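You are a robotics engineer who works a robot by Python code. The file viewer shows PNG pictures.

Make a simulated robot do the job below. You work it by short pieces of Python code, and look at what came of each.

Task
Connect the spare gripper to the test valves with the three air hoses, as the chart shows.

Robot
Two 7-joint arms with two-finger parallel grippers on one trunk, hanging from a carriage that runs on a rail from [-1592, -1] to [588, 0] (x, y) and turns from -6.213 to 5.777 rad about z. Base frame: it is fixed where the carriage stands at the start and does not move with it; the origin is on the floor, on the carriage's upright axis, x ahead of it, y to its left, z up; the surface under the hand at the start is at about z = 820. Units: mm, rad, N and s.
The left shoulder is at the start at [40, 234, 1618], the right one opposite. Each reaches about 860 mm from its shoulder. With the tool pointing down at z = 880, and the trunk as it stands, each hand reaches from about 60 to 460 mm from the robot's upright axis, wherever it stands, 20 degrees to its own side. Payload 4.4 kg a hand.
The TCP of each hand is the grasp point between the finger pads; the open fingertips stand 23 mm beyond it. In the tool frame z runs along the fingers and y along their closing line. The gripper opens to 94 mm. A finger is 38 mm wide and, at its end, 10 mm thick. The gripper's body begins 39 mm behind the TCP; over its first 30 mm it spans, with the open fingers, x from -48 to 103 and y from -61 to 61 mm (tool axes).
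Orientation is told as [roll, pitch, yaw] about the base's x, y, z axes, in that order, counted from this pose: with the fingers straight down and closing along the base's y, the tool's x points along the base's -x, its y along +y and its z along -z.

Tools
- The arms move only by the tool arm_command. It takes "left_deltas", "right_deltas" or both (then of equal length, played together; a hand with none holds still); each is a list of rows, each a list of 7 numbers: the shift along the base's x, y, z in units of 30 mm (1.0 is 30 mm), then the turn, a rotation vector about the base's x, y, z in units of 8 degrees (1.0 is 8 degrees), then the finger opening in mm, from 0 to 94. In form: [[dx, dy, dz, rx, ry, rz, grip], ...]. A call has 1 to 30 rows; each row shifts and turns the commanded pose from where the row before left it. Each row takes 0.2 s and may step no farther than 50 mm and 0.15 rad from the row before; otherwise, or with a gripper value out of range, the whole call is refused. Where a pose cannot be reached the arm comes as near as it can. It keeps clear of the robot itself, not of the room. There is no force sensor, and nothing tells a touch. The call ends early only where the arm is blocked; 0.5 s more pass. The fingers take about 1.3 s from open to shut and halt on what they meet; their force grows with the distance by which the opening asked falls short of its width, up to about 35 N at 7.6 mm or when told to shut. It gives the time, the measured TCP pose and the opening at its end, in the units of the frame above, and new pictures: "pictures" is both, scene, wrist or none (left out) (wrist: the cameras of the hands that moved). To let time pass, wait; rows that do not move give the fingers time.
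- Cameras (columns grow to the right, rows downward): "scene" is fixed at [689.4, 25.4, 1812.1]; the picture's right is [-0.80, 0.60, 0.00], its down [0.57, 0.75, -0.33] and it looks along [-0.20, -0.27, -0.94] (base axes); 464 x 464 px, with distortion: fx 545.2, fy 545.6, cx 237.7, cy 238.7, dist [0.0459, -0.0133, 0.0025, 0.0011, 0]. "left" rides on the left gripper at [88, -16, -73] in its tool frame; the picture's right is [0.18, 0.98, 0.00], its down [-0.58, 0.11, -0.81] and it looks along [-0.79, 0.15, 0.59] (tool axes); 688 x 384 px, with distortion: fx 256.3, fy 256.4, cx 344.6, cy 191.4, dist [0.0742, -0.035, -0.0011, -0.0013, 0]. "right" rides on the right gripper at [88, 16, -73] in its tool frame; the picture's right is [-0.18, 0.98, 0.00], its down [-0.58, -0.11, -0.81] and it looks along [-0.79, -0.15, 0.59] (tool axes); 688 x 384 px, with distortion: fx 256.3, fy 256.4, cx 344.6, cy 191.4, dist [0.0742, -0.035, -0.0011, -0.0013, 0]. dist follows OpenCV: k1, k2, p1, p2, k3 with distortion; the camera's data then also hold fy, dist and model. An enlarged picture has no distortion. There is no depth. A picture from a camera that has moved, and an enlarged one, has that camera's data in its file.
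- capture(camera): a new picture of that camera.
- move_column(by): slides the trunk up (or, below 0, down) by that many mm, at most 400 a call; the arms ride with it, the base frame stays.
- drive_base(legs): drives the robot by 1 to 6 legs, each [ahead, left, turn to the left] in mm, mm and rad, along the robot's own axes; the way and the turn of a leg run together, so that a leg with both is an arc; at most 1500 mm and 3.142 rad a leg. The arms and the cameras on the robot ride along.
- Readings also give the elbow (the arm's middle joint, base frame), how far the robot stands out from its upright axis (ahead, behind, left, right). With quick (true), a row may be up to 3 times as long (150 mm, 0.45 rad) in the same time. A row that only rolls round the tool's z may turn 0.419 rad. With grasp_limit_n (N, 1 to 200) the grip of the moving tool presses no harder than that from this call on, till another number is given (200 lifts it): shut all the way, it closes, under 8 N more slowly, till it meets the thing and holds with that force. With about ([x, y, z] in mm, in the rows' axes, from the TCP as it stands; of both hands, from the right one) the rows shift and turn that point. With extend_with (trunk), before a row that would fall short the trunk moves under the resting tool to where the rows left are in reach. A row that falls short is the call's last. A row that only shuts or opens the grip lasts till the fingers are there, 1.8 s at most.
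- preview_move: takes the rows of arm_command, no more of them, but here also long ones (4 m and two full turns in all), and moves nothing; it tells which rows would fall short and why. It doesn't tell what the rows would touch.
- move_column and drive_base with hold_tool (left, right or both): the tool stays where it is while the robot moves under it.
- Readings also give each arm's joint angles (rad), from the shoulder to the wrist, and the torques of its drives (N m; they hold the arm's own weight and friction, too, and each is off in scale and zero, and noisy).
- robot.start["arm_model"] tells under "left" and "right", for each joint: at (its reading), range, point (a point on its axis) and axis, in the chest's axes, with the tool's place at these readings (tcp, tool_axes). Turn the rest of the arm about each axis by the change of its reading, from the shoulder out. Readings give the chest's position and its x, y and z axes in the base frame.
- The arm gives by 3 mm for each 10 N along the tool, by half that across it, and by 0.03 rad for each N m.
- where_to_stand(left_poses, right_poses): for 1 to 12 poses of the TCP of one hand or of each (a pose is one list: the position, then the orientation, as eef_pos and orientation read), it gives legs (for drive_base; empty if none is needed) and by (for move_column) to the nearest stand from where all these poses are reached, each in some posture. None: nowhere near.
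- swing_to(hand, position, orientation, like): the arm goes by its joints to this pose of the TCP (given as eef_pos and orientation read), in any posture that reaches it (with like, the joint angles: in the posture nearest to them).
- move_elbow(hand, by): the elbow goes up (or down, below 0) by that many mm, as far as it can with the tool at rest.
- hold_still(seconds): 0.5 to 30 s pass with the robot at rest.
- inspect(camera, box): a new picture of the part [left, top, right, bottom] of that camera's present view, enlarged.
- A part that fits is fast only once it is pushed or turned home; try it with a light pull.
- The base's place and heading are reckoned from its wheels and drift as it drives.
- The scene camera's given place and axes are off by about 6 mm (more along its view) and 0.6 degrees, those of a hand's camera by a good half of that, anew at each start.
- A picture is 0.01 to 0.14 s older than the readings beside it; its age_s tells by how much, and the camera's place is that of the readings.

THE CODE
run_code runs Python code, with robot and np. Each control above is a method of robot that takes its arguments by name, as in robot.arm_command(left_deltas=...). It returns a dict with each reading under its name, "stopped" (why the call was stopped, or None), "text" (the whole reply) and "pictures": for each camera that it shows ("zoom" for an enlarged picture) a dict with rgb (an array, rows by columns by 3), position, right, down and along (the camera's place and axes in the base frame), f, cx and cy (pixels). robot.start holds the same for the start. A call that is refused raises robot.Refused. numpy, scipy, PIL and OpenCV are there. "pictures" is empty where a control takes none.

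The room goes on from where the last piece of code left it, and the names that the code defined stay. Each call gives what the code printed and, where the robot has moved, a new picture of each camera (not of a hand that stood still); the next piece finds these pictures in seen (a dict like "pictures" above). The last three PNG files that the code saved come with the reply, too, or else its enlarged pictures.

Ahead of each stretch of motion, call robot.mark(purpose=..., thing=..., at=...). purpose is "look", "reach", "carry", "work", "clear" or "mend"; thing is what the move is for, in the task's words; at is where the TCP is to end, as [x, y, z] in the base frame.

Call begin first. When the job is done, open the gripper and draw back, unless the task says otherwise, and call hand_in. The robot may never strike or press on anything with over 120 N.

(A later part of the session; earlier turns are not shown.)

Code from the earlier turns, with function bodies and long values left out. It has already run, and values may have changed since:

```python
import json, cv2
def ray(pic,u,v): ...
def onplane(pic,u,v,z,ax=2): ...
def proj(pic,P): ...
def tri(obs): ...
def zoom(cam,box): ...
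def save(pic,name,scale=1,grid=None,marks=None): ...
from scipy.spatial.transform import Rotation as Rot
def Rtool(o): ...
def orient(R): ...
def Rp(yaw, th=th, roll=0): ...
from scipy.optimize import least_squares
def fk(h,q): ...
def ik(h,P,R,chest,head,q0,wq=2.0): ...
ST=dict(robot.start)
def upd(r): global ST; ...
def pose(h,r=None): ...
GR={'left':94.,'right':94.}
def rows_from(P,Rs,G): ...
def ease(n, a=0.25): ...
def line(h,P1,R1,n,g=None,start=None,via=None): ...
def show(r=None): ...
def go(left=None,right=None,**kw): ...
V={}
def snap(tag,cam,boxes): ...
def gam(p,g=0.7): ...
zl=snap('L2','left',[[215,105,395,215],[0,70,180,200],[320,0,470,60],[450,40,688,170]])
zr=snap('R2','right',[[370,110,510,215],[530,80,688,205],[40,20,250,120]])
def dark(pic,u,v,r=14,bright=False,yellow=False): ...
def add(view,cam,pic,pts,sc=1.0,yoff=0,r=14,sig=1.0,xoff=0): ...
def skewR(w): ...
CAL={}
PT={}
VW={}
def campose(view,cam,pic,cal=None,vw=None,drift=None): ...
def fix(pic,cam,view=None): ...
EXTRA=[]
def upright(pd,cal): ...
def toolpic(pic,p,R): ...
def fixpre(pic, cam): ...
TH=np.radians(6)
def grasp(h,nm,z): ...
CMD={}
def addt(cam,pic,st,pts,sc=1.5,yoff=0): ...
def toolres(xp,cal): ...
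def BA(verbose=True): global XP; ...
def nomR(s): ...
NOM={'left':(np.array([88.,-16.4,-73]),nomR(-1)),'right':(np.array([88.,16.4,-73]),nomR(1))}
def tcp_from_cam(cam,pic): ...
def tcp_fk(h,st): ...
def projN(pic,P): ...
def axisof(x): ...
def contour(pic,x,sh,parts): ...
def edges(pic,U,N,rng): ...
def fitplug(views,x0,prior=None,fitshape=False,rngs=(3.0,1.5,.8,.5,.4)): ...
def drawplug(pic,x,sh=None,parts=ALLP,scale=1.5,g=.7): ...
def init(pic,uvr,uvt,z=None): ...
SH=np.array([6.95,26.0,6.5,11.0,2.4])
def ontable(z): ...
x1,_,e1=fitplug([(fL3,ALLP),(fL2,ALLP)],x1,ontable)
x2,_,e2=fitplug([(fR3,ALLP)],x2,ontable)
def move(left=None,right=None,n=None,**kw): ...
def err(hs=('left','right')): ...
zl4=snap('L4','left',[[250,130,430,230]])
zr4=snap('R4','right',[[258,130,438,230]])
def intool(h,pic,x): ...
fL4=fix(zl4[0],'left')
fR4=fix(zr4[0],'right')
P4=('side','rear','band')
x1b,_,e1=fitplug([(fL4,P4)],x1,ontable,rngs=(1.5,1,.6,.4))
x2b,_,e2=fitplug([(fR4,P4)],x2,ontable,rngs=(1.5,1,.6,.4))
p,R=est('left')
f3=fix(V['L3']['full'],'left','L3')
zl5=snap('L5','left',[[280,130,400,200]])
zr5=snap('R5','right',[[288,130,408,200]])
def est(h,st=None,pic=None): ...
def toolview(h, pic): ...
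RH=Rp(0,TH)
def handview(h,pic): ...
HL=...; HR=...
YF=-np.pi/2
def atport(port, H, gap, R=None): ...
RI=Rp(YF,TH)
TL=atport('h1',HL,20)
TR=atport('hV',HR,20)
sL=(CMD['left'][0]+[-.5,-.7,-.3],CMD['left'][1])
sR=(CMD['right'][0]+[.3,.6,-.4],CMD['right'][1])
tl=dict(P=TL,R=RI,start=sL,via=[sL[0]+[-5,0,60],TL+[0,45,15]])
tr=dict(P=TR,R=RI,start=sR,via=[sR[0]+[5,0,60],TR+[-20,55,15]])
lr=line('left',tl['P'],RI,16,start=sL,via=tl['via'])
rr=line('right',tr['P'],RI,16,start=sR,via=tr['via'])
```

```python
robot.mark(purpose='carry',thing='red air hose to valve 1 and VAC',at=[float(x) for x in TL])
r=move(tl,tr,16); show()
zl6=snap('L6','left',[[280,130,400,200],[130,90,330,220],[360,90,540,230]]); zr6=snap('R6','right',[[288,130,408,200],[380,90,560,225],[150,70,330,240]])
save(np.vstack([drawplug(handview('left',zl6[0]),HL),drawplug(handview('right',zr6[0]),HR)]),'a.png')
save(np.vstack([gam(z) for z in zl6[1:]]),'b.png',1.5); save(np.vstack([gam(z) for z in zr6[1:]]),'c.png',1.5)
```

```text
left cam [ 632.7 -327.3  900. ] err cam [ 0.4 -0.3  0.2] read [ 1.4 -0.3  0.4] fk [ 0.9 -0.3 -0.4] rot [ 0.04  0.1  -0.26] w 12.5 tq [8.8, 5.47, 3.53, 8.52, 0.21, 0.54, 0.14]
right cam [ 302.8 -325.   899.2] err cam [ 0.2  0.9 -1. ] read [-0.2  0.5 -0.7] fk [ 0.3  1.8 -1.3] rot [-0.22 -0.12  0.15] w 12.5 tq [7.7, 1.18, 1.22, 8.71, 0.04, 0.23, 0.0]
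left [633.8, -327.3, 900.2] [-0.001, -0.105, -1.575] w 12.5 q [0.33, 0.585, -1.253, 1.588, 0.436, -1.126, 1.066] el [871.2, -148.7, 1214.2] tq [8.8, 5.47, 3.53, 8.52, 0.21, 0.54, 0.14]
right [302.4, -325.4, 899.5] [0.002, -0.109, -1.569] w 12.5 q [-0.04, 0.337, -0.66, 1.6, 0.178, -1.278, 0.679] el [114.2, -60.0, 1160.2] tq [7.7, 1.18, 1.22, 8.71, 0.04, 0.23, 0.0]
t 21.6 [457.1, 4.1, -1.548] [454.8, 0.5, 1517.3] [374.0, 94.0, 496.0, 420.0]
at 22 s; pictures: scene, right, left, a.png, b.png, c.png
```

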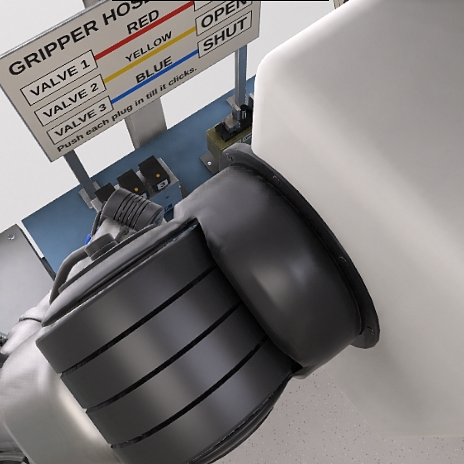

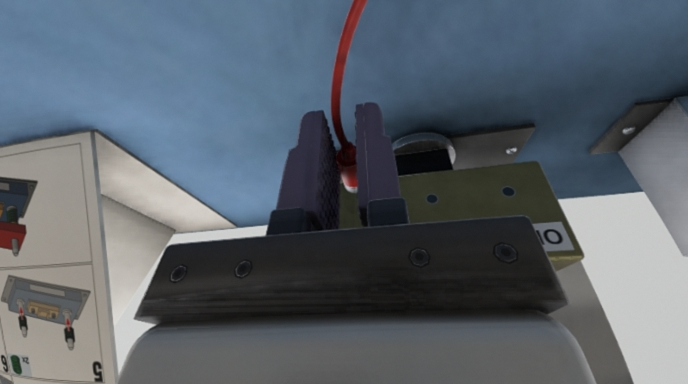

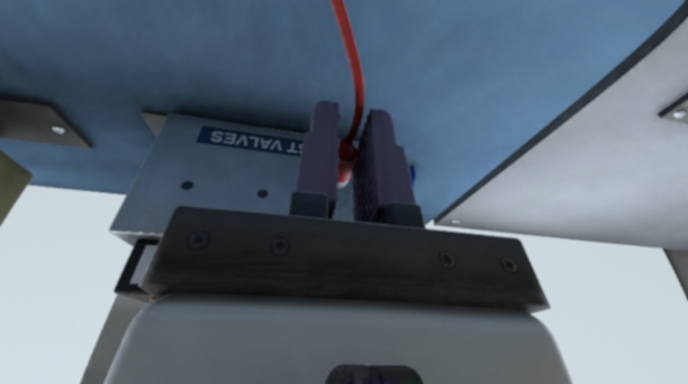

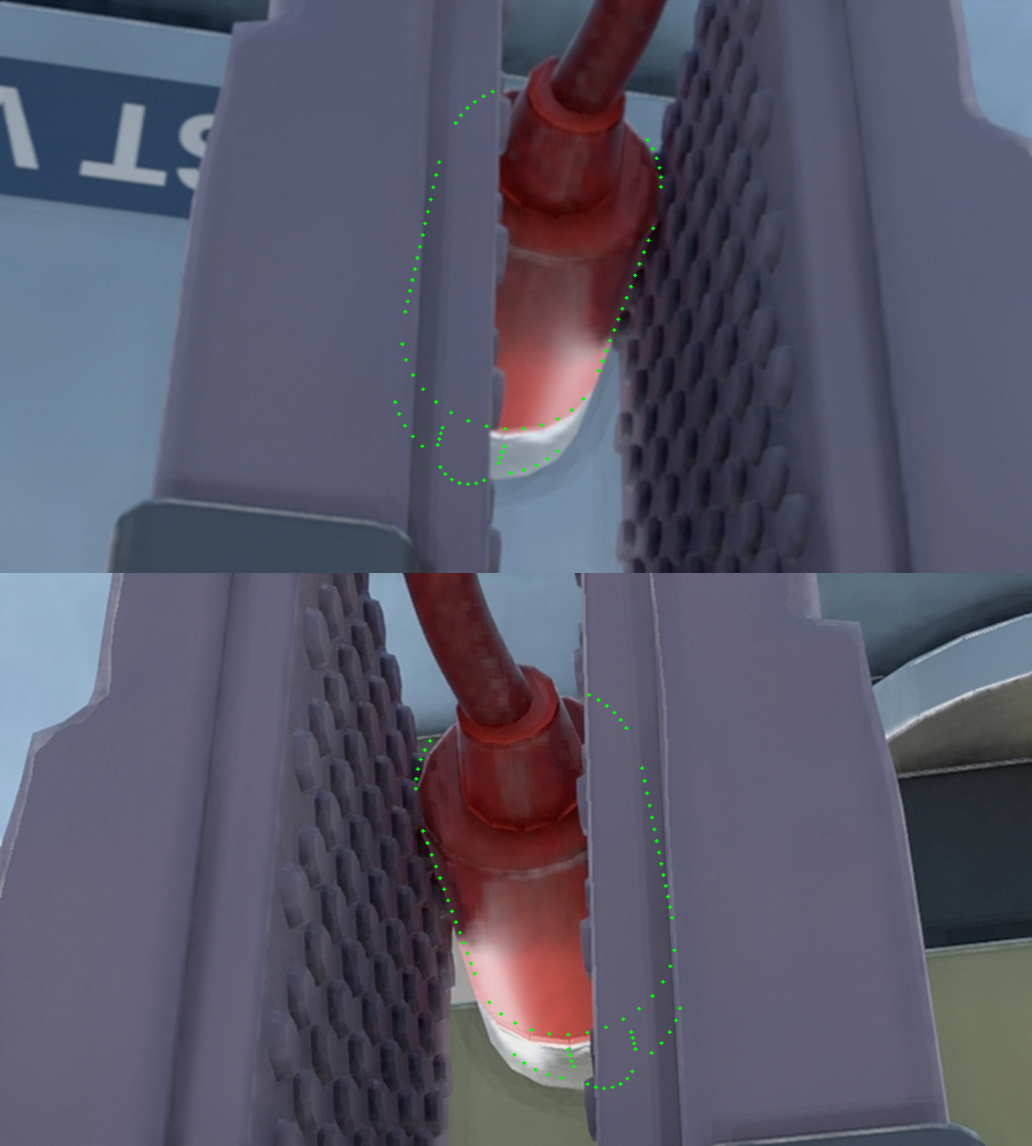

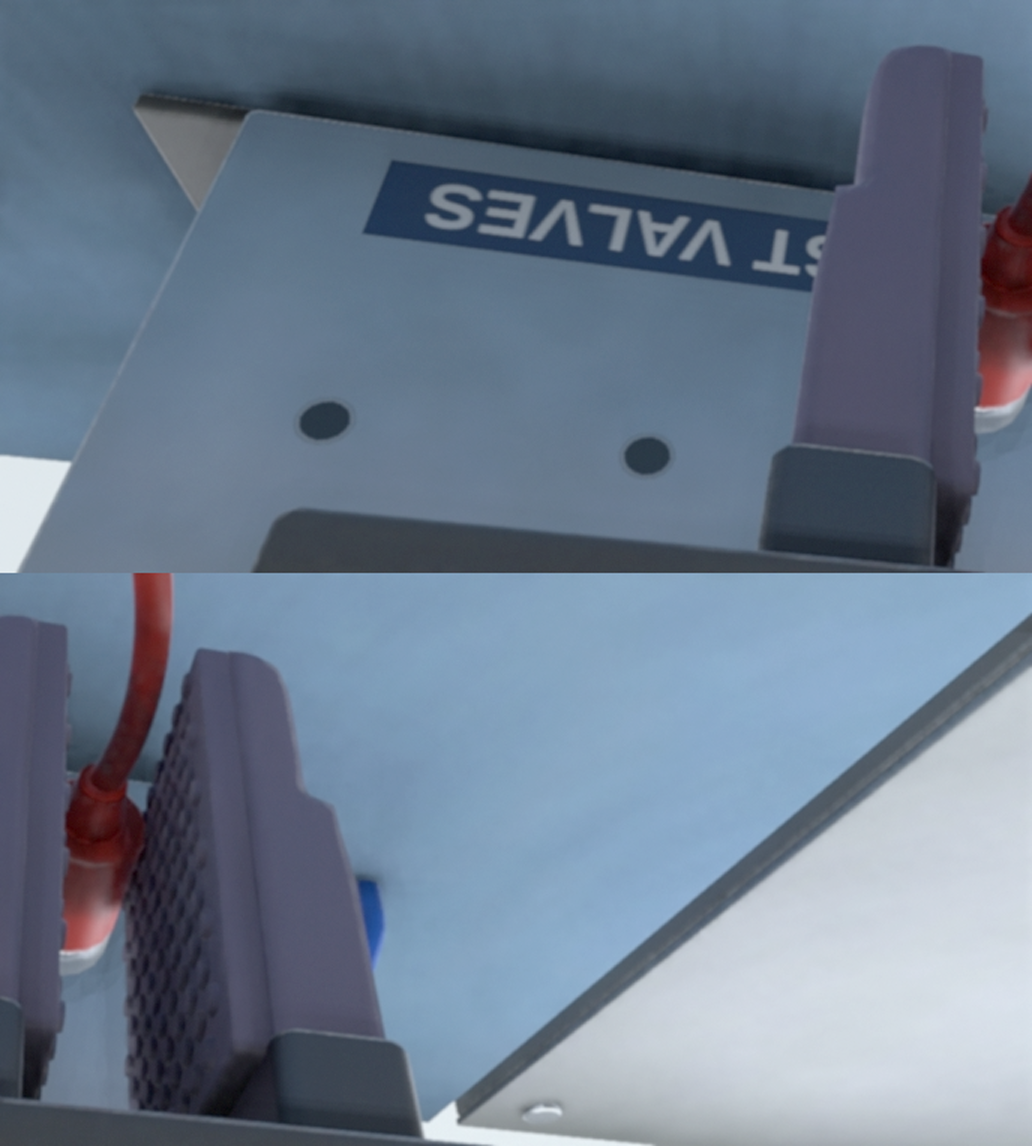

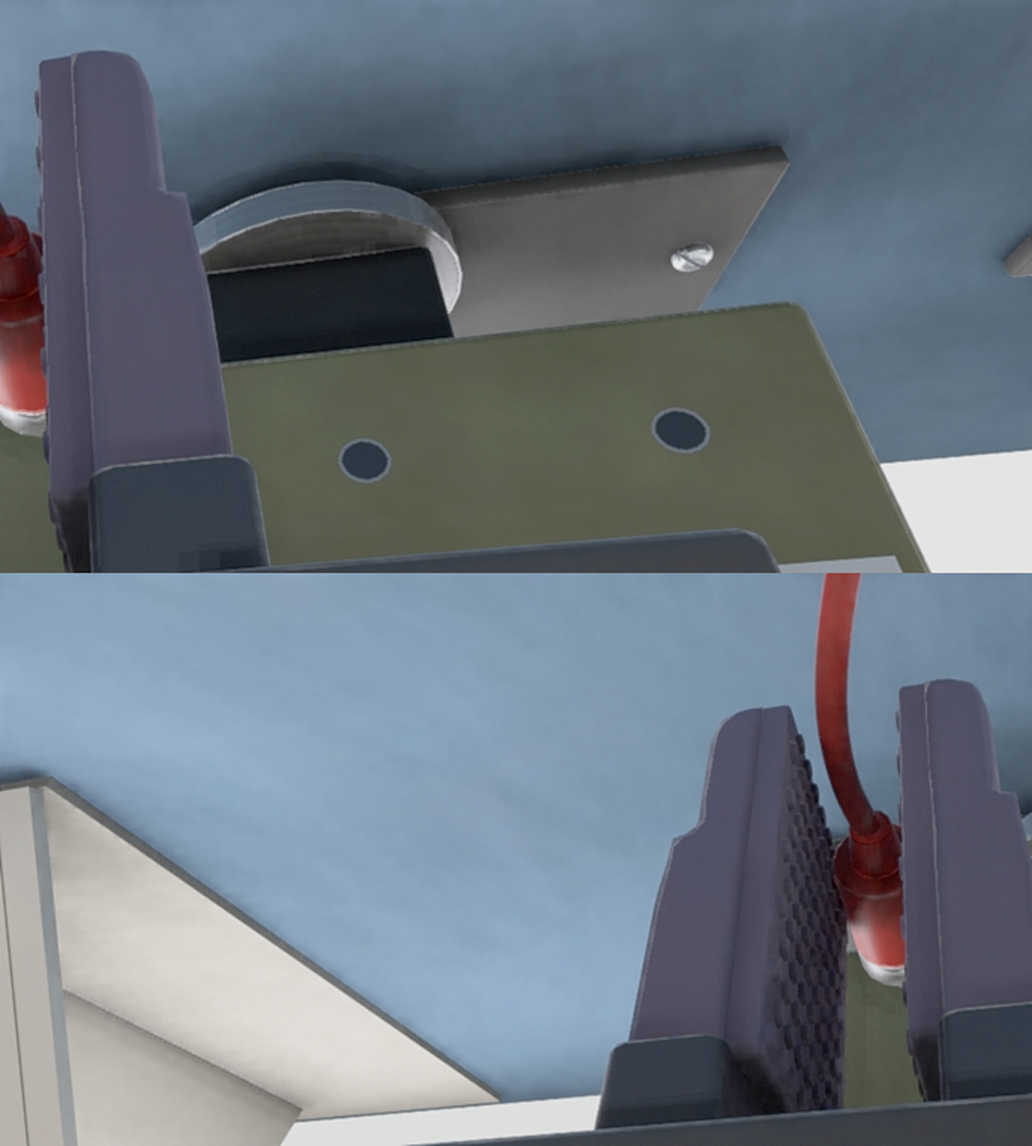

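```python
V['L6']['z']+=[zoom('left',[0,80,150,170])]; V['R6']['z']+=[zoom('right',[500,205,620,272]),zoom('right',[560,85,688,165])]
save(np.vstack([gam(V['L6']['z'][3]),gam(V['R6']['z'][3]),gam(V['R6']['z'][4])]),'a.png',1.5)
```

```text
at 22 s; pictures: a.png
```

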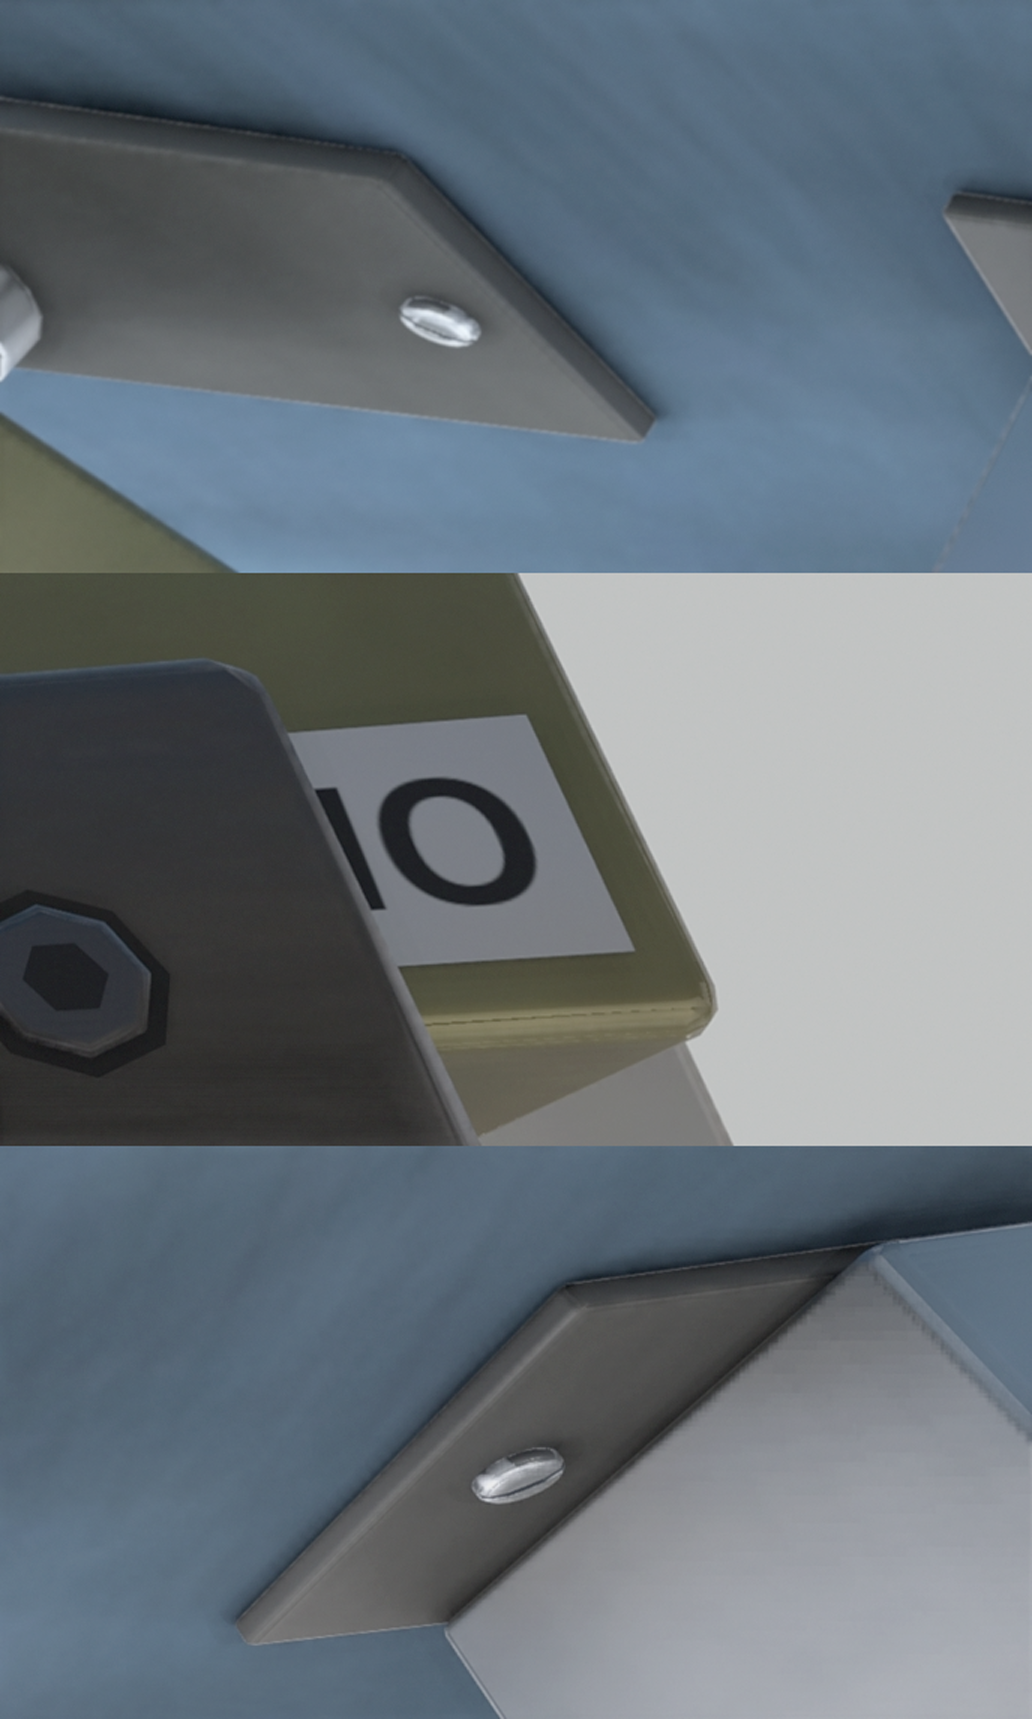

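```python
add('L6','left',zl6[1],dict(h3=(324,419),h2=(647,455),tvD=(392,160),tvC=(363,233),vbfm=(252,111),vpm=(136,109)),1.5,r=28)
add('L6','left',zl6[2],dict(sn0=(543,1112),nb0=(458,1121),bc0=(425,1121)),1.5,573,sig=1.5)
add('L6','left',V['L6']['z'][3],dict(sg1=(440,320),gpp=(384,182),gpb=(641,440),vpm=(946,212)),1.5,sig=2.5)
add('R6','right',zr6[1],dict(hS=(365,460),hO=(681,429),sg1=(692,256),gbfp=(801,305),gpp=(787,163)),1.5,r=30)
add('R6','right',V['R6']['z'][3],dict(lOa=(526,715),lOb=(635,951),gtfp=(703,1010)),1.5,573,sig=2)
add('R6','right',V['R6']['z'][4],dict(sv2=(518,1474),vpm=(581,1305),vbfm=(878,1246),vpb=(248,1643)),1.5,1146,sig=2.5)
add('R2','right',zr[1],dict(vpb=(223,840),vpm=(299,708)),1.5,573,sig=1.5)
add('L2','left',zl[1],dict(gpb=(868,835)),1.5,573,sig=1.5)
VP={}
def viewprior(tag):
    v=V[tag]; pa,Ra=est(v['cam'],v['st'],v['full']); pc,Rc=tcp_from_cam(v['cam'],v['full'])
    VP[tag]=np.r_[pa-pc,Rot.from_matrix(Ra@Rc.T).as_rotvec()]
for t in V: viewprior(t)
_src=None
_campose0=campose
def campose(view,cam,pic,cal=None,vw=None,drift=None):
    vw=vw if vw is not None else VW.get(view,np.zeros(6))
    return _campose0(view,cam,pic,cal,vw+VP.get(view,0),drift)
def faces(pd,cal):
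    r=[]
    for a,b,c in (('h1','h2','h3'),('hO','hS','hV')): r+=list((pd[a]+pd[c]-2*pd[b])/0.1)
    for (a,c),L in ((('h1','h3'),('tvA','tvB','tvC','tvD')),(('hO','hV'),('lOa','lOb','lOc','lOd','lSa','lSb','lSc','lSd','lVa','lVb','lVc','lVd'))):
        n=np.cross(pd[a]-pd[c],[0,0,1]); n/=np.linalg.norm(n)
        r+=[(pd[l]-pd[a])@n/0.3 for l in L]
    r+=[(pd['tvA'][2]-pd['tvD'][2])/.15,(pd['tvB'][2]-pd['tvC'][2])/.15]
    return np.array(r)
EXTRA.append(faces)
sd=BA()
for n in ('h1','h2','h3','hO','hS','hV','k5','k6','bc0','vpp','vpm','gpp','c1tp','j2tm'): print(n,PT[n].round(1),sd[n].round(1))
def handpose(h,tag):
    # hand frame (TCP origin, x along the plug) in the fitted world
    pic=V[tag]['full']; p,Rc=campose(tag,h,pic); q=handview(h,pic); Rq=np.array([q['right'],q['down'],q['along']]).T
    Rw=Rc@Rq.T; return p-Rw@q['position'],Rw
for h,z4,z6,tag,port,H in (('left',zl4[0],zl6[0],'L6','h1',HL),('right',zr4[0],zr6[0],'R6','hV',HR)):
    xa,_,e=fitplug([(handview(h,z4),P4)],H+[0,.6 if h=='left' else -.6,0,0,0],lambda z:[z[4]/0.01,(z[2]+18.0)/0.8],rngs=(1.5,1,.6,.4)); print(h,xa,np.degrees(xa[3:]),e)
    xa[1]=xa[3]=0; H[:]=xa
    p,Rw=handpose(h,tag); tip=p+Rw@(H[:3]+11*axisof(H)); print(' tcp',p.round(1),'tip-port',(tip-PT[port]).round(2),'axis',Rw@axisof(H))
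```

```text
rms 0.46 n 206 tool rms 0.28 XP [ 27.2  39.5  21.6 -48.   26.3  47.2 -58.1  19.3   0.9  22.9]
left [-1.09  1.53  0.4 ] [-0.11  0.1  -0.21] sd [0.2 0.7 0.6] [0.1  0.08 0.05]
right [-0.33 -0.2   3.38] [-0.11 -0.3  -0.31] sd [0.2 0.7 0.6] [0.09 0.08 0.05]
scene [-6.2  -1.37  6.22] [ 0.5   0.25 -0.36] sd [2.4 2.1 1.6] [0.13 0.14 0.15]
drift [-1.263  0.441  0.003] {'L0': [0.1, -0.0, 0.1], 'L2': [0.1, 0.3, -0.0], 'L3': [0.1, -0.1, 0.2], 'L6': [-0.1, -0.0, 0.0], 'R0': [-0.2, 0.1, -0.2], 'R2': [0.1, -0.1, -0.3], 'R3': [-0.0, 0.2, -0.1], 'R6': [-0.3, -0.3, 0.3], 'S': [0.1, -0.1, -0.0]}
h1 [ 632.9 -389.7  880.8] [0.4 0.6 1. ]
h2 [ 587.8 -389.7  880.8] [0.4 0.6 1. ]
h3 [ 542.8 -389.7  880.8] [0.4 0.6 1. ]
hO [ 392.8 -389.5  881. ] [0.4 0.6 1. ]
hS [ 347.7 -389.6  881. ] [0.4 0.6 1. ]
hV [ 302.7 -389.7  881. ] [0.4 0.7 1. ]
k5 [  76.9 -236.5  818.2] [1.3 0.6 1.8]
k6 [  81.4 -263.5  818.6] [1.4 0.8 1.9]
bc0 [ 787.6 -543.7  818.7] [2.  3.  1.9]
vpp [ 682.5 -394.6  822.2] [0.8 1.3 1.6]
vpm [ 493.6 -395.6  822.2] [0.4 0.6 1. ]
gpp [ 432.5 -402.9  822.9] [0.4 0.7 1.1]
c1tp [ 649.4 -394.7  943.2] [0.5 1.  1.3]
j2tm [ 308.2 -403.3  952.6] [0.5 0.9 1.1]
left [ 31.922   0.673 -18.502  -0.005  -0.01 ] [-0.286 -0.565] 0.4878760196639671
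 tcp [ 632.8 -327.4  900.2] tip-port [-0.32 19.38  0.72] axis [-0.004 -1.    -0.01 ]
right [ 32.843  -0.537 -18.458  -0.003  -0.008] [-0.183 -0.476] 0.3955404070209737
 tcp [ 302.4 -325.3  899.6] tip-port [-0.16 20.42  0.27] axis [ 0.002 -1.    -0.004]
at 22 s; pictures: none, as the robot has not moved
```

```python
def feat(h,full,n):
    uv=proj(full,PT[n]); 
    if not(5<uv[0]<683 and 5<uv[1]<379): return None
    l=int(np.clip(uv[0]-57,0,688-115)); t=int(np.clip(uv[1]-32,0,384-64))
    z=zoom(h,[l,t,l+115,t+64]); return z
def locate(h,names,tag=None,dbg=None,guess=None):
    raw=robot.capture(camera=h)['pictures'][h]
    tag=tag or 'tmp'; V[tag]={'st':ST,'cam':h,'full':raw,'z':V.get(tag,{}).get('z',[])}; viewprior(tag); VW[tag]=np.zeros(6)
    if guess is not None: VW[tag][:3]=guess-handpose(h,tag)[0]
    full=fix(raw,h,tag); ob=[]; tiles=[]
    for n in names:
        z=feat(h,full,n)
        if z is None: continue
        fz=fix(z,h,tag); u,v=projN(fz,PT[n])[0]; ppm=z['f']/((PT[n]-fz['position'])@fz['along'])
        g=cv2.GaussianBlur(z['rgb'].astype(np.float32).mean(2),(0,0),1.0)
        if n[0]=='h':
            r=int(2.5*ppm); gg=cv2.GaussianBlur(g,(0,0),1.5*ppm); u0,v0=int(u),int(v); w=gg[max(0,v0-r):v0+r,max(0,u0-r):u0+r]; j,i=np.unravel_index(w.argmin(),w.shape)
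            uu,vv=dark(z,max(0,u0-r)+i,max(0,v0-r)+j,int(5.5*ppm)); s=0.7
        else:
            c=np.array([[[u,v]]],np.float32); k=int(2.2*ppm)
            for kk in (k,k//2+2): c=cv2.cornerSubPix(g,c,(kk,kk),(-1,-1),(3,40,.01))
            uu,vv=map(float,c[0,0]); s=1.5
        ob.append((z,n,uu,vv,s))
    def f(x):
        r=np.concatenate([(projN(fix2(z,x),PT[n])[0]-[u,v])/np.hypot(s,0.1*z['f']/170) for z,n,u,v,s in ob])
        return np.r_[r/np.sqrt(np.sqrt(1+r**2/4)),x/np.r_[[.7]*3,[.001]*3]]
    def fix2(z,x):
        VW[tag]=x; return fix(z,h,tag)
    s=least_squares(f,VW[tag].copy(),x_scale=[1,1,1,.002,.002,.002]); VW[tag]=s.x
    sd=np.sqrt(np.diag(np.linalg.inv(s.jac.T@s.jac)))[:3]
    for z,n,u,v,_ in ob:
        im=cv2.copyMakeBorder(gam(z).astype(np.uint8),60,60,60,60,cv2.BORDER_CONSTANT); p=projN(fix(z,h,tag),PT[n])[0]
        cv2.drawMarker(im,(int(round(u))+60,int(round(v))+60),(0,255,0),cv2.MARKER_CROSS,11,1); cv2.drawMarker(im,(int(round(p[0]))+60,int(round(p[1]))+60),(255,0,255),cv2.MARKER_TILTED_CROSS,9,1)
        u0,v0=int(np.clip(u,0,687)),int(np.clip(v,0,381)); t=im[v0:v0+120,u0:u0+120].copy(); cv2.putText(t,n,(2,12),0,.45,(255,255,0),1); tiles.append(t)
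    if dbg is not None: dbg+=tiles
    V[tag]['ob']=ob
    print(h,'loc res',s.fun[:2*len(ob)].round(1),'shift',s.x[:3].round(2),'sd',sd.round(2))
    return handpose(h,tag)
H={'left':HL,'right':HR}
PB={'left':[280,130,400,200],'right':[288,130,408,200]}
def check(items,tag=None):
    dbg=[];ims=[];out={}
    for h,port,names in items:
        p,Rw=locate(h,names,(tag and tag+h[0]) or 'tmp'+h,dbg); tip=p+Rw@(H[h][:3]+11*axisof(H[h])); out[h]=tip-PT[port]
        print(' ',h,'tcp',p.round(2),'cmd',CMD[h][0].round(2),'tip-port',out[h].round(2),'axis',Rw@axisof(H[h]),'w',ST[h+'_gripper_width'],'tq',ST[h+'_joint torques'])
        ims.append(drawplug(handview(h,zoom(h,PB[h])),H[h]))
    while len(dbg)%8: dbg.append(np.zeros((120,120,3),np.uint8))
    T=np.vstack([np.hstack(dbg[i:i+8]) for i in range(0,len(dbg),8)]); T=cv2.copyMakeBorder(T,0,0,0,72,cv2.BORDER_CONSTANT)
    save(np.vstack(ims+[T]),'a.png'); return out
def nudge(left=None,right=None,n=4,g=None,**kw):
    rows={}
    for h,d in (('left',left),('right',right)):
        if d is None: continue
        d=np.array(d,float); pts=np.atleast_2d(d); rr=[]
        for dd in pts:
            s=np.diff(ease(n)); rr+=[[*map(float,dd*k/30),0,0,0,float(GR[h] if g is None else g)] for k in s]
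        rows[h]=rr; CMD[h]=(CMD[h][0]+pts.sum(0),CMD[h][1])
    return go(rows.get('left'),rows.get('right'),**kw)
FL=['h2','h3','tvC','tvD']; FR=['hS','hO','lOa','lOb']
o=check([('left','h1',FL),('right','hV',FR)])
def approach(o,depth,n=7):
    rows={}
    for h,d in o.items():
        s=ease(n); lat=np.minimum(1,s/0.55)
        P=np.c_[-d[0]*lat,(-d[1]-depth)*s,-d[2]*lat]
        rows[h]=rows_from(P,[np.eye(3)]*(n+1),[GR[h]]*(n+1)); CMD[h]=(CMD[h][0]+P[-1],CMD[h][1])
    return go(rows.get('left'),rows.get('right'))
assert all(abs(o[h][0])<1 and abs(o[h][2])<1.2 for h in o)
robot.mark(purpose='work',thing='push red air hose plugs into valve 1 and VAC',at=[633,-358,899.5])
r=approach(o,4)
o=check([('left','h1',FL),('right','hV',FR)],'7')
```

```text
left loc res [-0.3 -0.3 -0.5  0.   0.6 -0.2  0.8  0.6] shift [-0.15 -0.31 -0.21] sd [0.22 0.38 0.27]
  left tcp [ 632.66 -327.69  899.94] cmd [ 632.37 -326.99  899.84] tip-port [-0.41 19.11  0.49] axis [-0.004 -1.    -0.01 ] w 12.5 tq [8.8, 5.47, 3.53, 8.52, 0.21, 0.54, 0.14]
right loc res [ 0.1 -0.  -0.4 -0.2  0.1  0.6  0.1 -0.2] shift [-0.39 -0.2   0.34] sd [0.21 0.3  0.22]
  right tcp [ 302.34 -325.2   899.61] cmd [ 302.61 -325.89  900.18] tip-port [-0.22 20.54  0.27] axis [ 0.002 -1.    -0.004] w 12.5 tq [7.7, 1.18, 1.22, 8.71, 0.04, 0.23, 0.0]
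left loc res [-0.5 -0.2 -0.5  0.1  0.7 -0.3  1.1  0.5] shift [-0.21 -0.55 -0.06] sd [0.21 0.33 0.25]
  left tcp [ 633.18 -348.62  899.11] cmd [ 632.78 -350.1   899.35] tip-port [ 0.09 -1.81 -0.39] axis [-0.004 -1.    -0.011] w 12.5 tq [10.65, 5.77, 5.39, 8.0, -0.11, 0.56, 0.18]
right loc res [ 0.   0.5 -0.4 -0.5 -0.   0.5  0.2 -0.3] shift [-1.26 -0.41 -0.19] sd [0.19 0.24 0.19]
  right tcp [ 302.67 -348.07  898.87] cmd [ 302.83 -350.43  899.91] tip-port [ 0.24 -2.31 -0.5 ] axis [ 0.005 -1.    -0.005] w 12.5 tq [10.14, 2.2, 2.51, 8.07, -0.41, 0.26, 0.05]
at 23 s; pictures: scene, right, left, a.png
```

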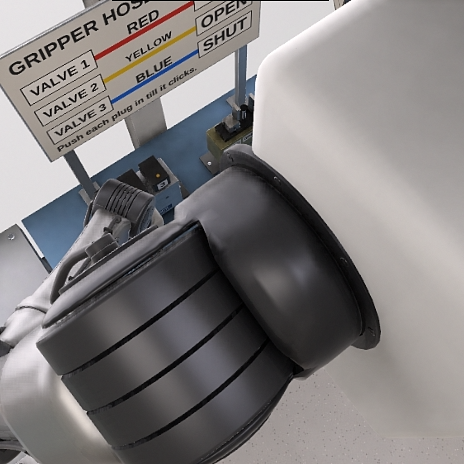

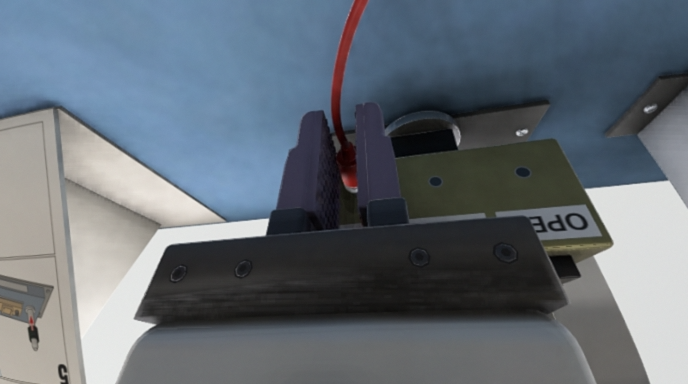

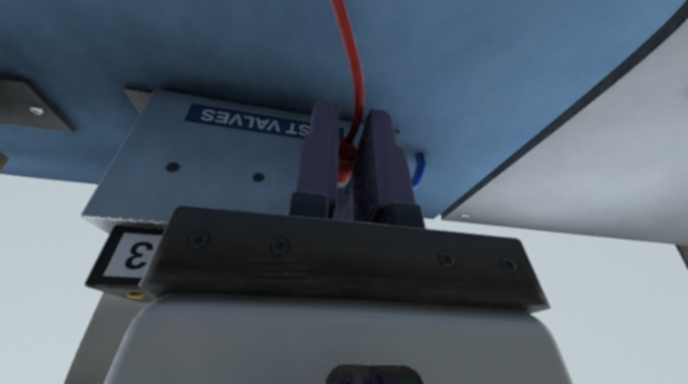

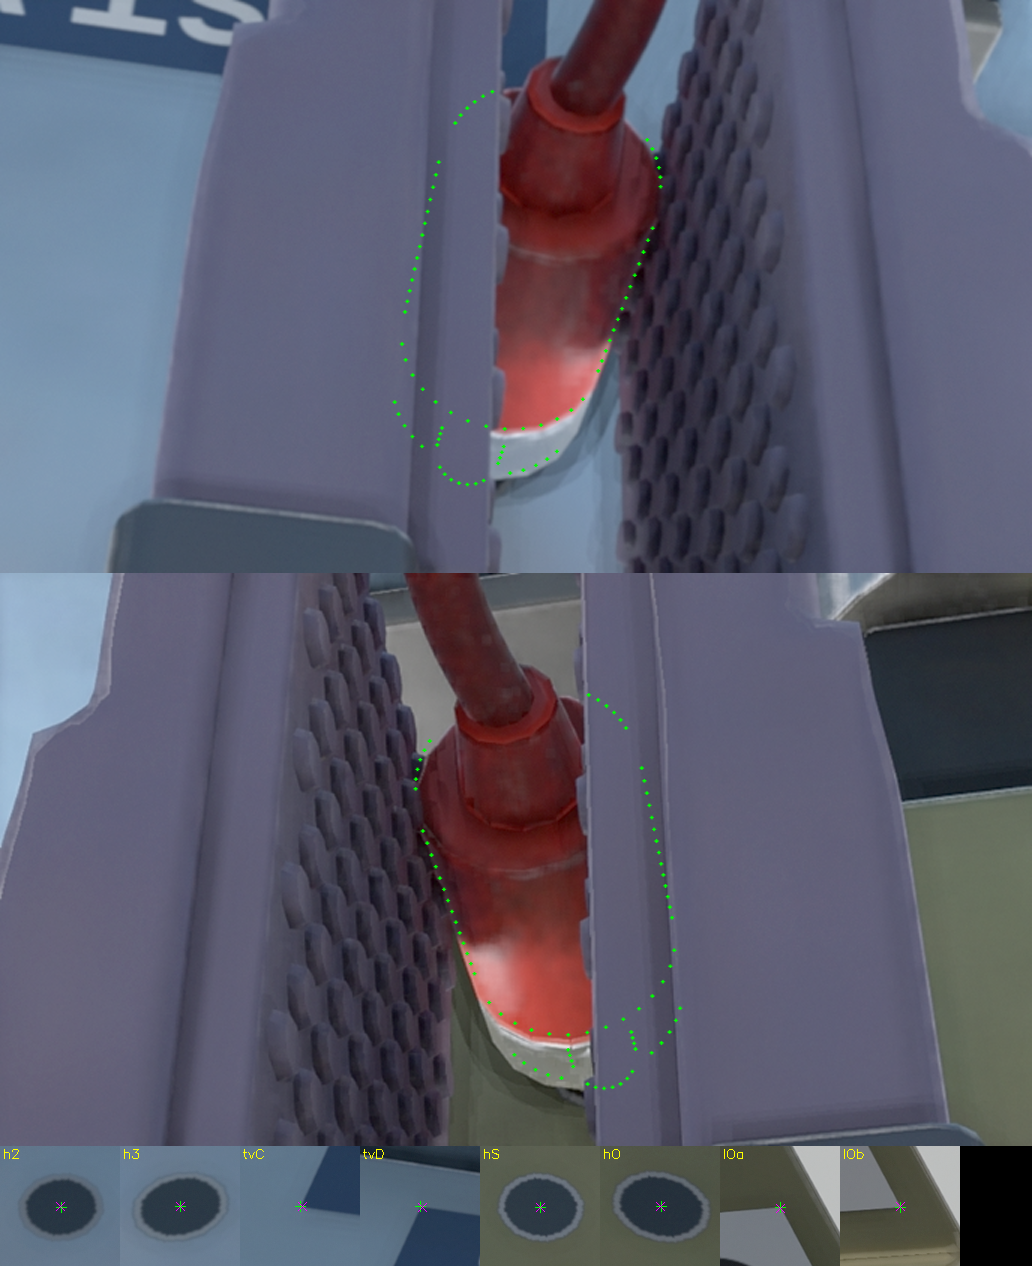

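```python
def jac(h,st):
    q=np.array(st[h+'_joint angles']); Rc=np.array(st['chest axes']).T; J=[]
    a,b,_=fk(h,q)
    for i in range(7):
        d=q.copy(); d[i]+=1e-5; a2,b2,_=fk(h,d); J.append(np.r_[Rc@(a2-a)/1e-5/1000,Rc@Rot.from_matrix(b2@b.T).as_rotvec()/1e-5])
    return np.array(J).T
def force(h,st0,st1=None):
    st1=st1 or ST; dt=np.array(st1[h+'_joint torques'])-np.array(st0[h+'_joint torques']); J=jac(h,st1)[:3]; w=np.array([1,1,1,1,2,2,2])
    return np.linalg.lstsq(J.T*w[:,None],dt*w,rcond=None)[0].round(1)
ST7=ST
print([force(h,V['L6']['st']) for h in ('left','right')])
r=nudge([0,-11.2,0.3],[-0.1,-10.7,0.4],5)
o=check([('left','h1',FL),('right','hV',FR)],'8'); print([force(h,ST7) for h in ('left','right')])
```

```text
[array([ 0.7, -3.2,  0.1]), array([-1.7, -4. , -1.4])]
left loc res [-0.5 -0.2 -0.4  0.1  0.6 -0.4  1.1  0.5] shift [-0.12 -0.3  -0.48] sd [0.2  0.32 0.24]
  left tcp [ 632.96 -352.82  899.44] cmd [ 632.78 -361.3   899.65] tip-port [ 0.06 -5.85 -0.42] axis [-0.001 -1.    -0.02 ] w 12.5 tq [15.4, 4.37, 7.36, 7.16, -1.19, 1.39, 0.15]
right loc res [ 0.1  0.3 -0.3 -0.2  0.   0.4  0.3 -0.5] shift [ 0.21 -0.02  0.11] sd [0.18 0.22 0.19]
  right tcp [ 302.73 -354.39  898.98] cmd [ 302.73 -361.13  900.31] tip-port [ 0.14 -8.44 -0.82] axis [ 0.002 -1.    -0.015] w 12.5 tq [14.17, -0.09, 3.52, 8.66, -0.77, 1.38, 0.01]
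[array([-2.2, -9.7, -5. ]), array([ 3.6, -8.2, -3.8])]
at 25 s; pictures: scene, right, left, a.png
```

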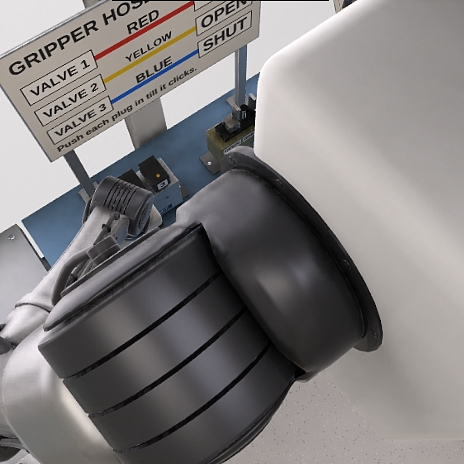

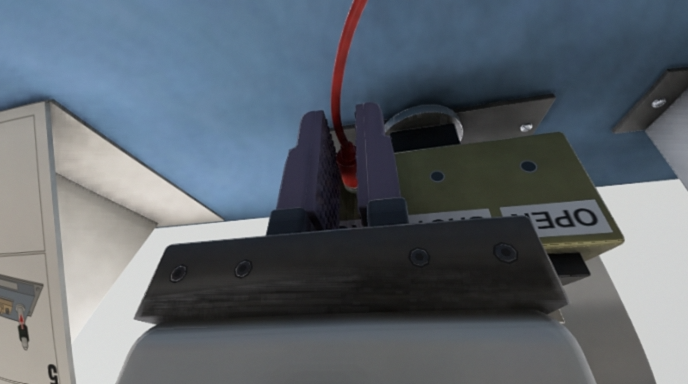

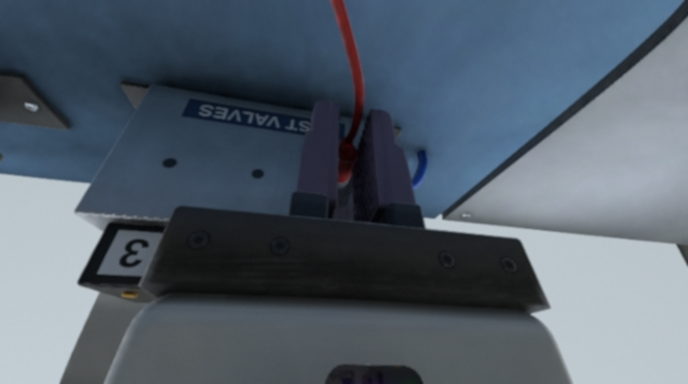

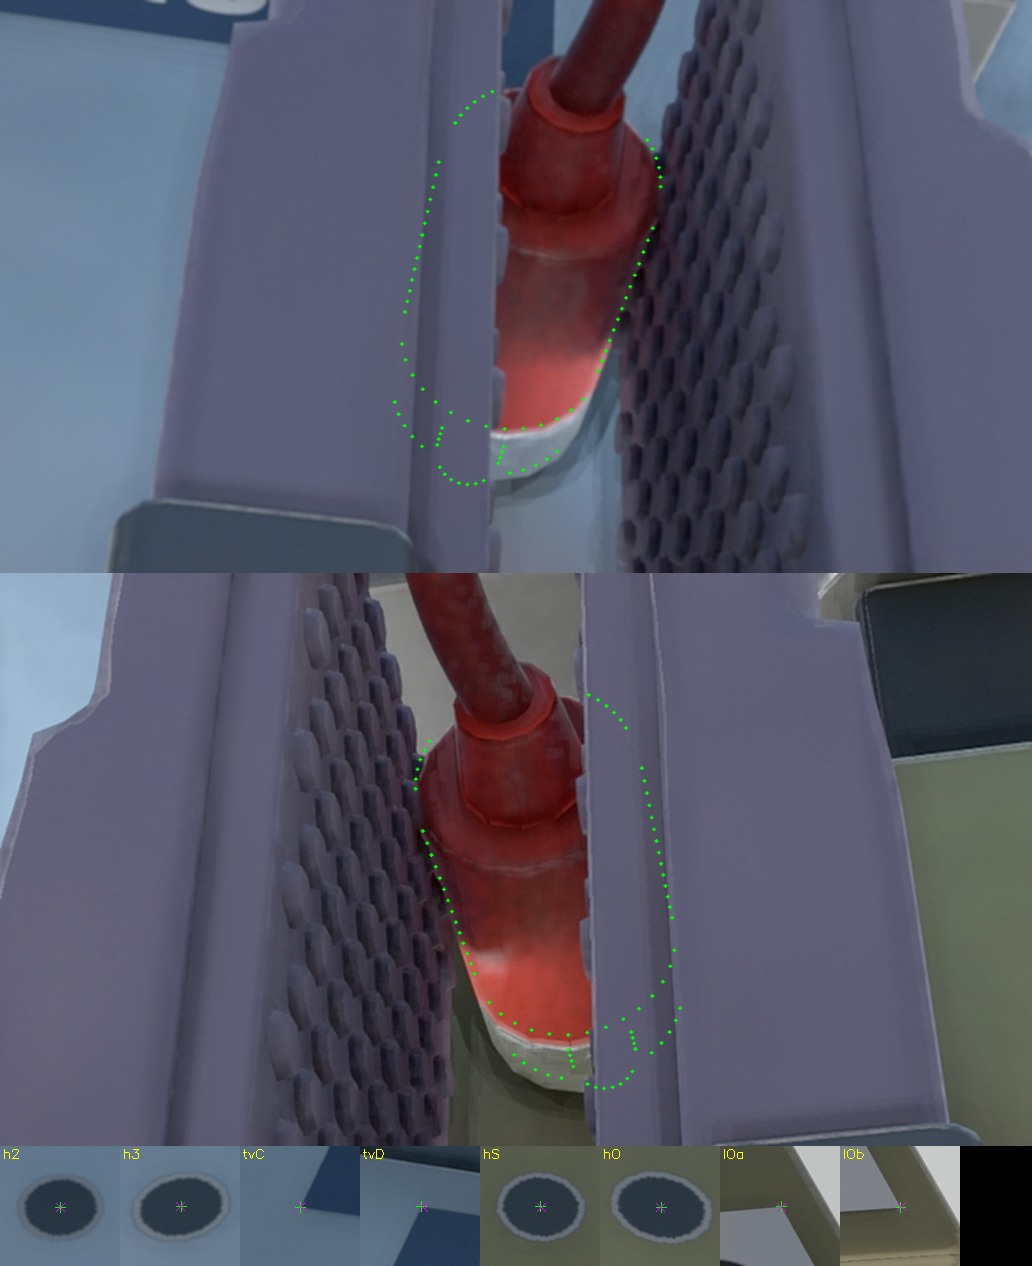

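```python
ST8=ST; print(ST7['chest position'],ST['chest position'])
r=nudge([0,-11,0.5],[0,-9,0.8],5)
o=check([('left','h1',FL),('right','hV',FR)],'9'); print([force(h,ST7) for h in ('left','right')],ST['chest position'])
```

```text
[455.7, 0.9, 1517.4] [454.2, 2.2, 1517.1]
left loc res [-0.8 -0.5 -0.4  0.1  0.8 -0.1  1.2  0.8] shift [-0.49 -0.74 -0.54] sd [0.2  0.31 0.25]
  left tcp [ 632.94 -357.41  899.22] cmd [ 632.78 -372.3   900.15] tip-port [  0.   -10.23  -1.08] axis [-0.003 -0.999 -0.03 ] w 12.5 tq [20.98, 3.53, 11.07, 6.7, -2.59, 2.66, 0.09]
right loc res [ 0.3  0.2 -0.4 -0.3 -0.1  0.6  0.  -0.3] shift [-1.   -0.86 -0.34] sd [0.18 0.22 0.18]
  right tcp [ 302.73 -355.89  898.9 ] cmd [ 302.73 -370.13  901.11] tip-port [ 0.1  -9.85 -1.12] axis [ 0.002 -1.    -0.02 ] w 12.5 tq [18.03, 1.12, 5.0, 8.48, -1.39, 2.42, -0.03]
[array([ -3.9, -21.4,  -8.9]), array([  3.1, -16.2,  -7.7])] [455.5, 5.0, 1518.0]
at 26 s; pictures: scene, left, a.png
```

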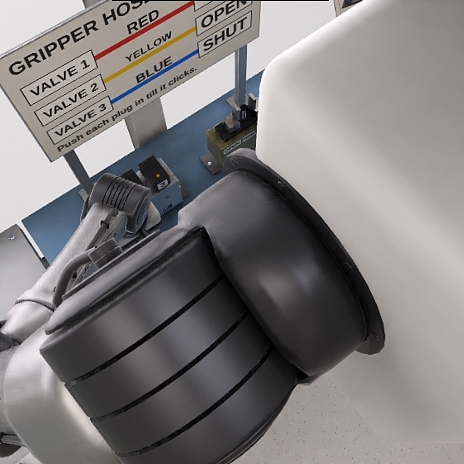

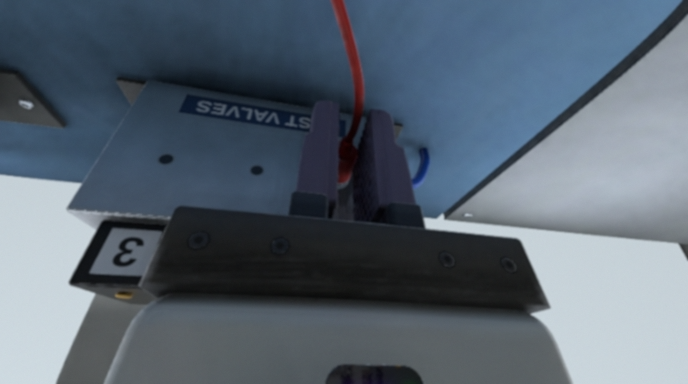

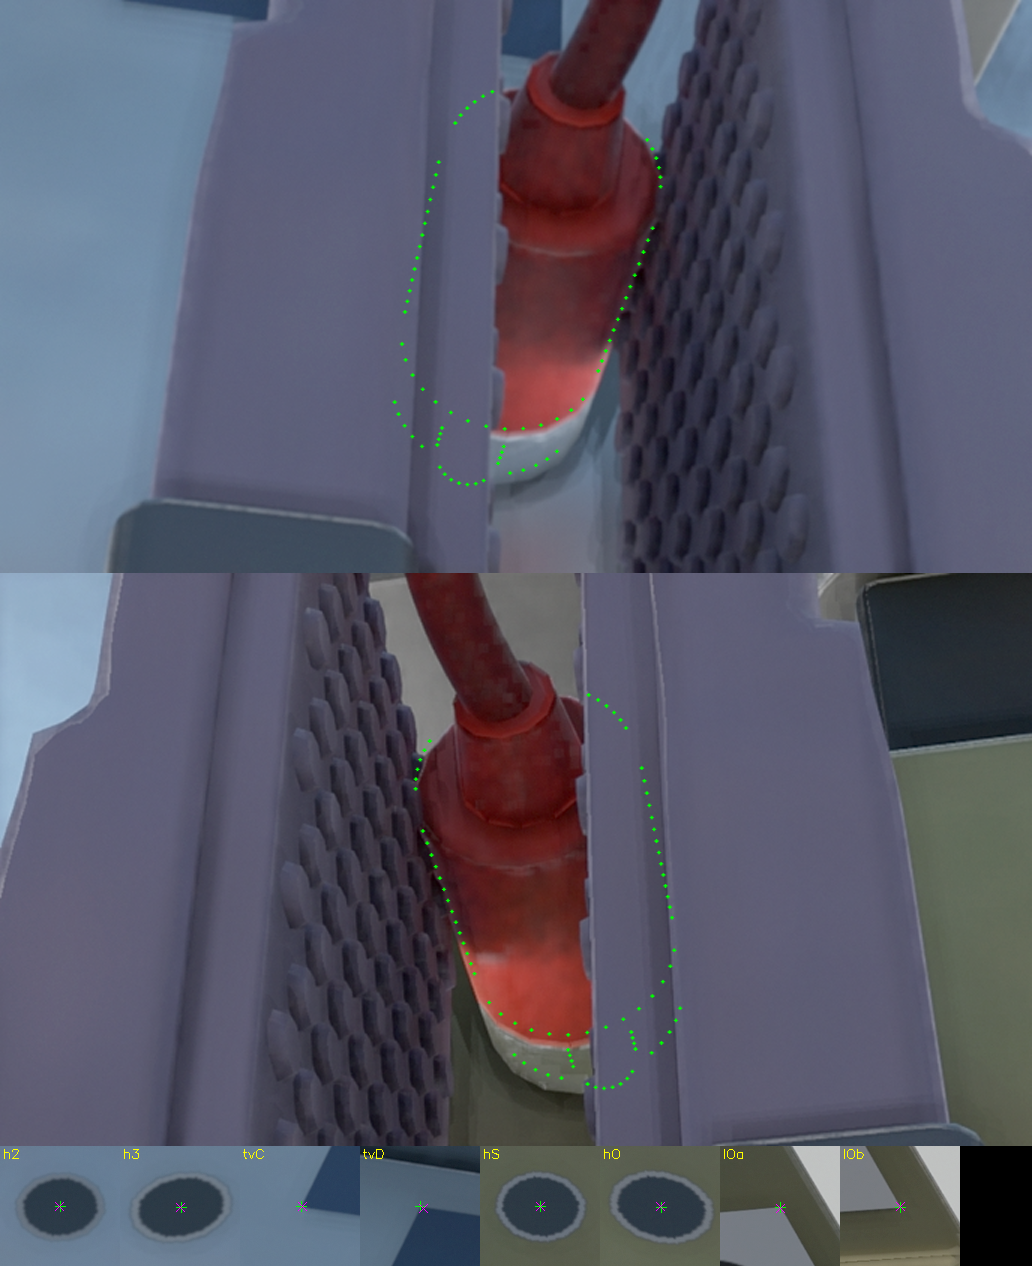

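```python
ST9=ST
r=nudge([0,-5,1.5],[0,-8,1.5],4)
o=check([('left','h1',FL),('right','hV',FR)],'10'); print([force(h,ST7) for h in ('left','right')],ST['chest position'])
```

```text
left loc res [-0.6 -0.3 -0.3  0.1  0.6 -0.3  1.   0.5] shift [-0.05 -0.71 -0.37] sd [0.2  0.31 0.24]
  left tcp [ 632.9  -357.5   899.01] cmd [ 632.78 -377.3   901.65] tip-port [  0.07 -10.2   -1.59] axis [-0.    -0.999 -0.037] w 12.5 tq [22.38, 4.79, 11.9, 5.93, -2.83, 3.01, 0.1]
right loc res [ 0.9 -0.5 -1.1 -0.4 -1.5  0.1  4.   1.1] shift [-0.58 -0.2  -0.31] sd [0.2  0.28 0.21]
  right tcp [ 302.56 -356.67  898.85] cmd [ 302.73 -378.13  902.61] tip-port [ -0.08 -10.32  -1.88] axis [ 0.002 -0.999 -0.036] w 12.6 tq [25.62, 0.54, 7.53, 10.49, -2.47, 3.83, 0.03]
[array([ -2.6, -24.3, -10.4]), array([  4. , -27.4,  -6.6])] [455.1, 6.2, 1518.6]
at 27 s; pictures: scene, a.png
```

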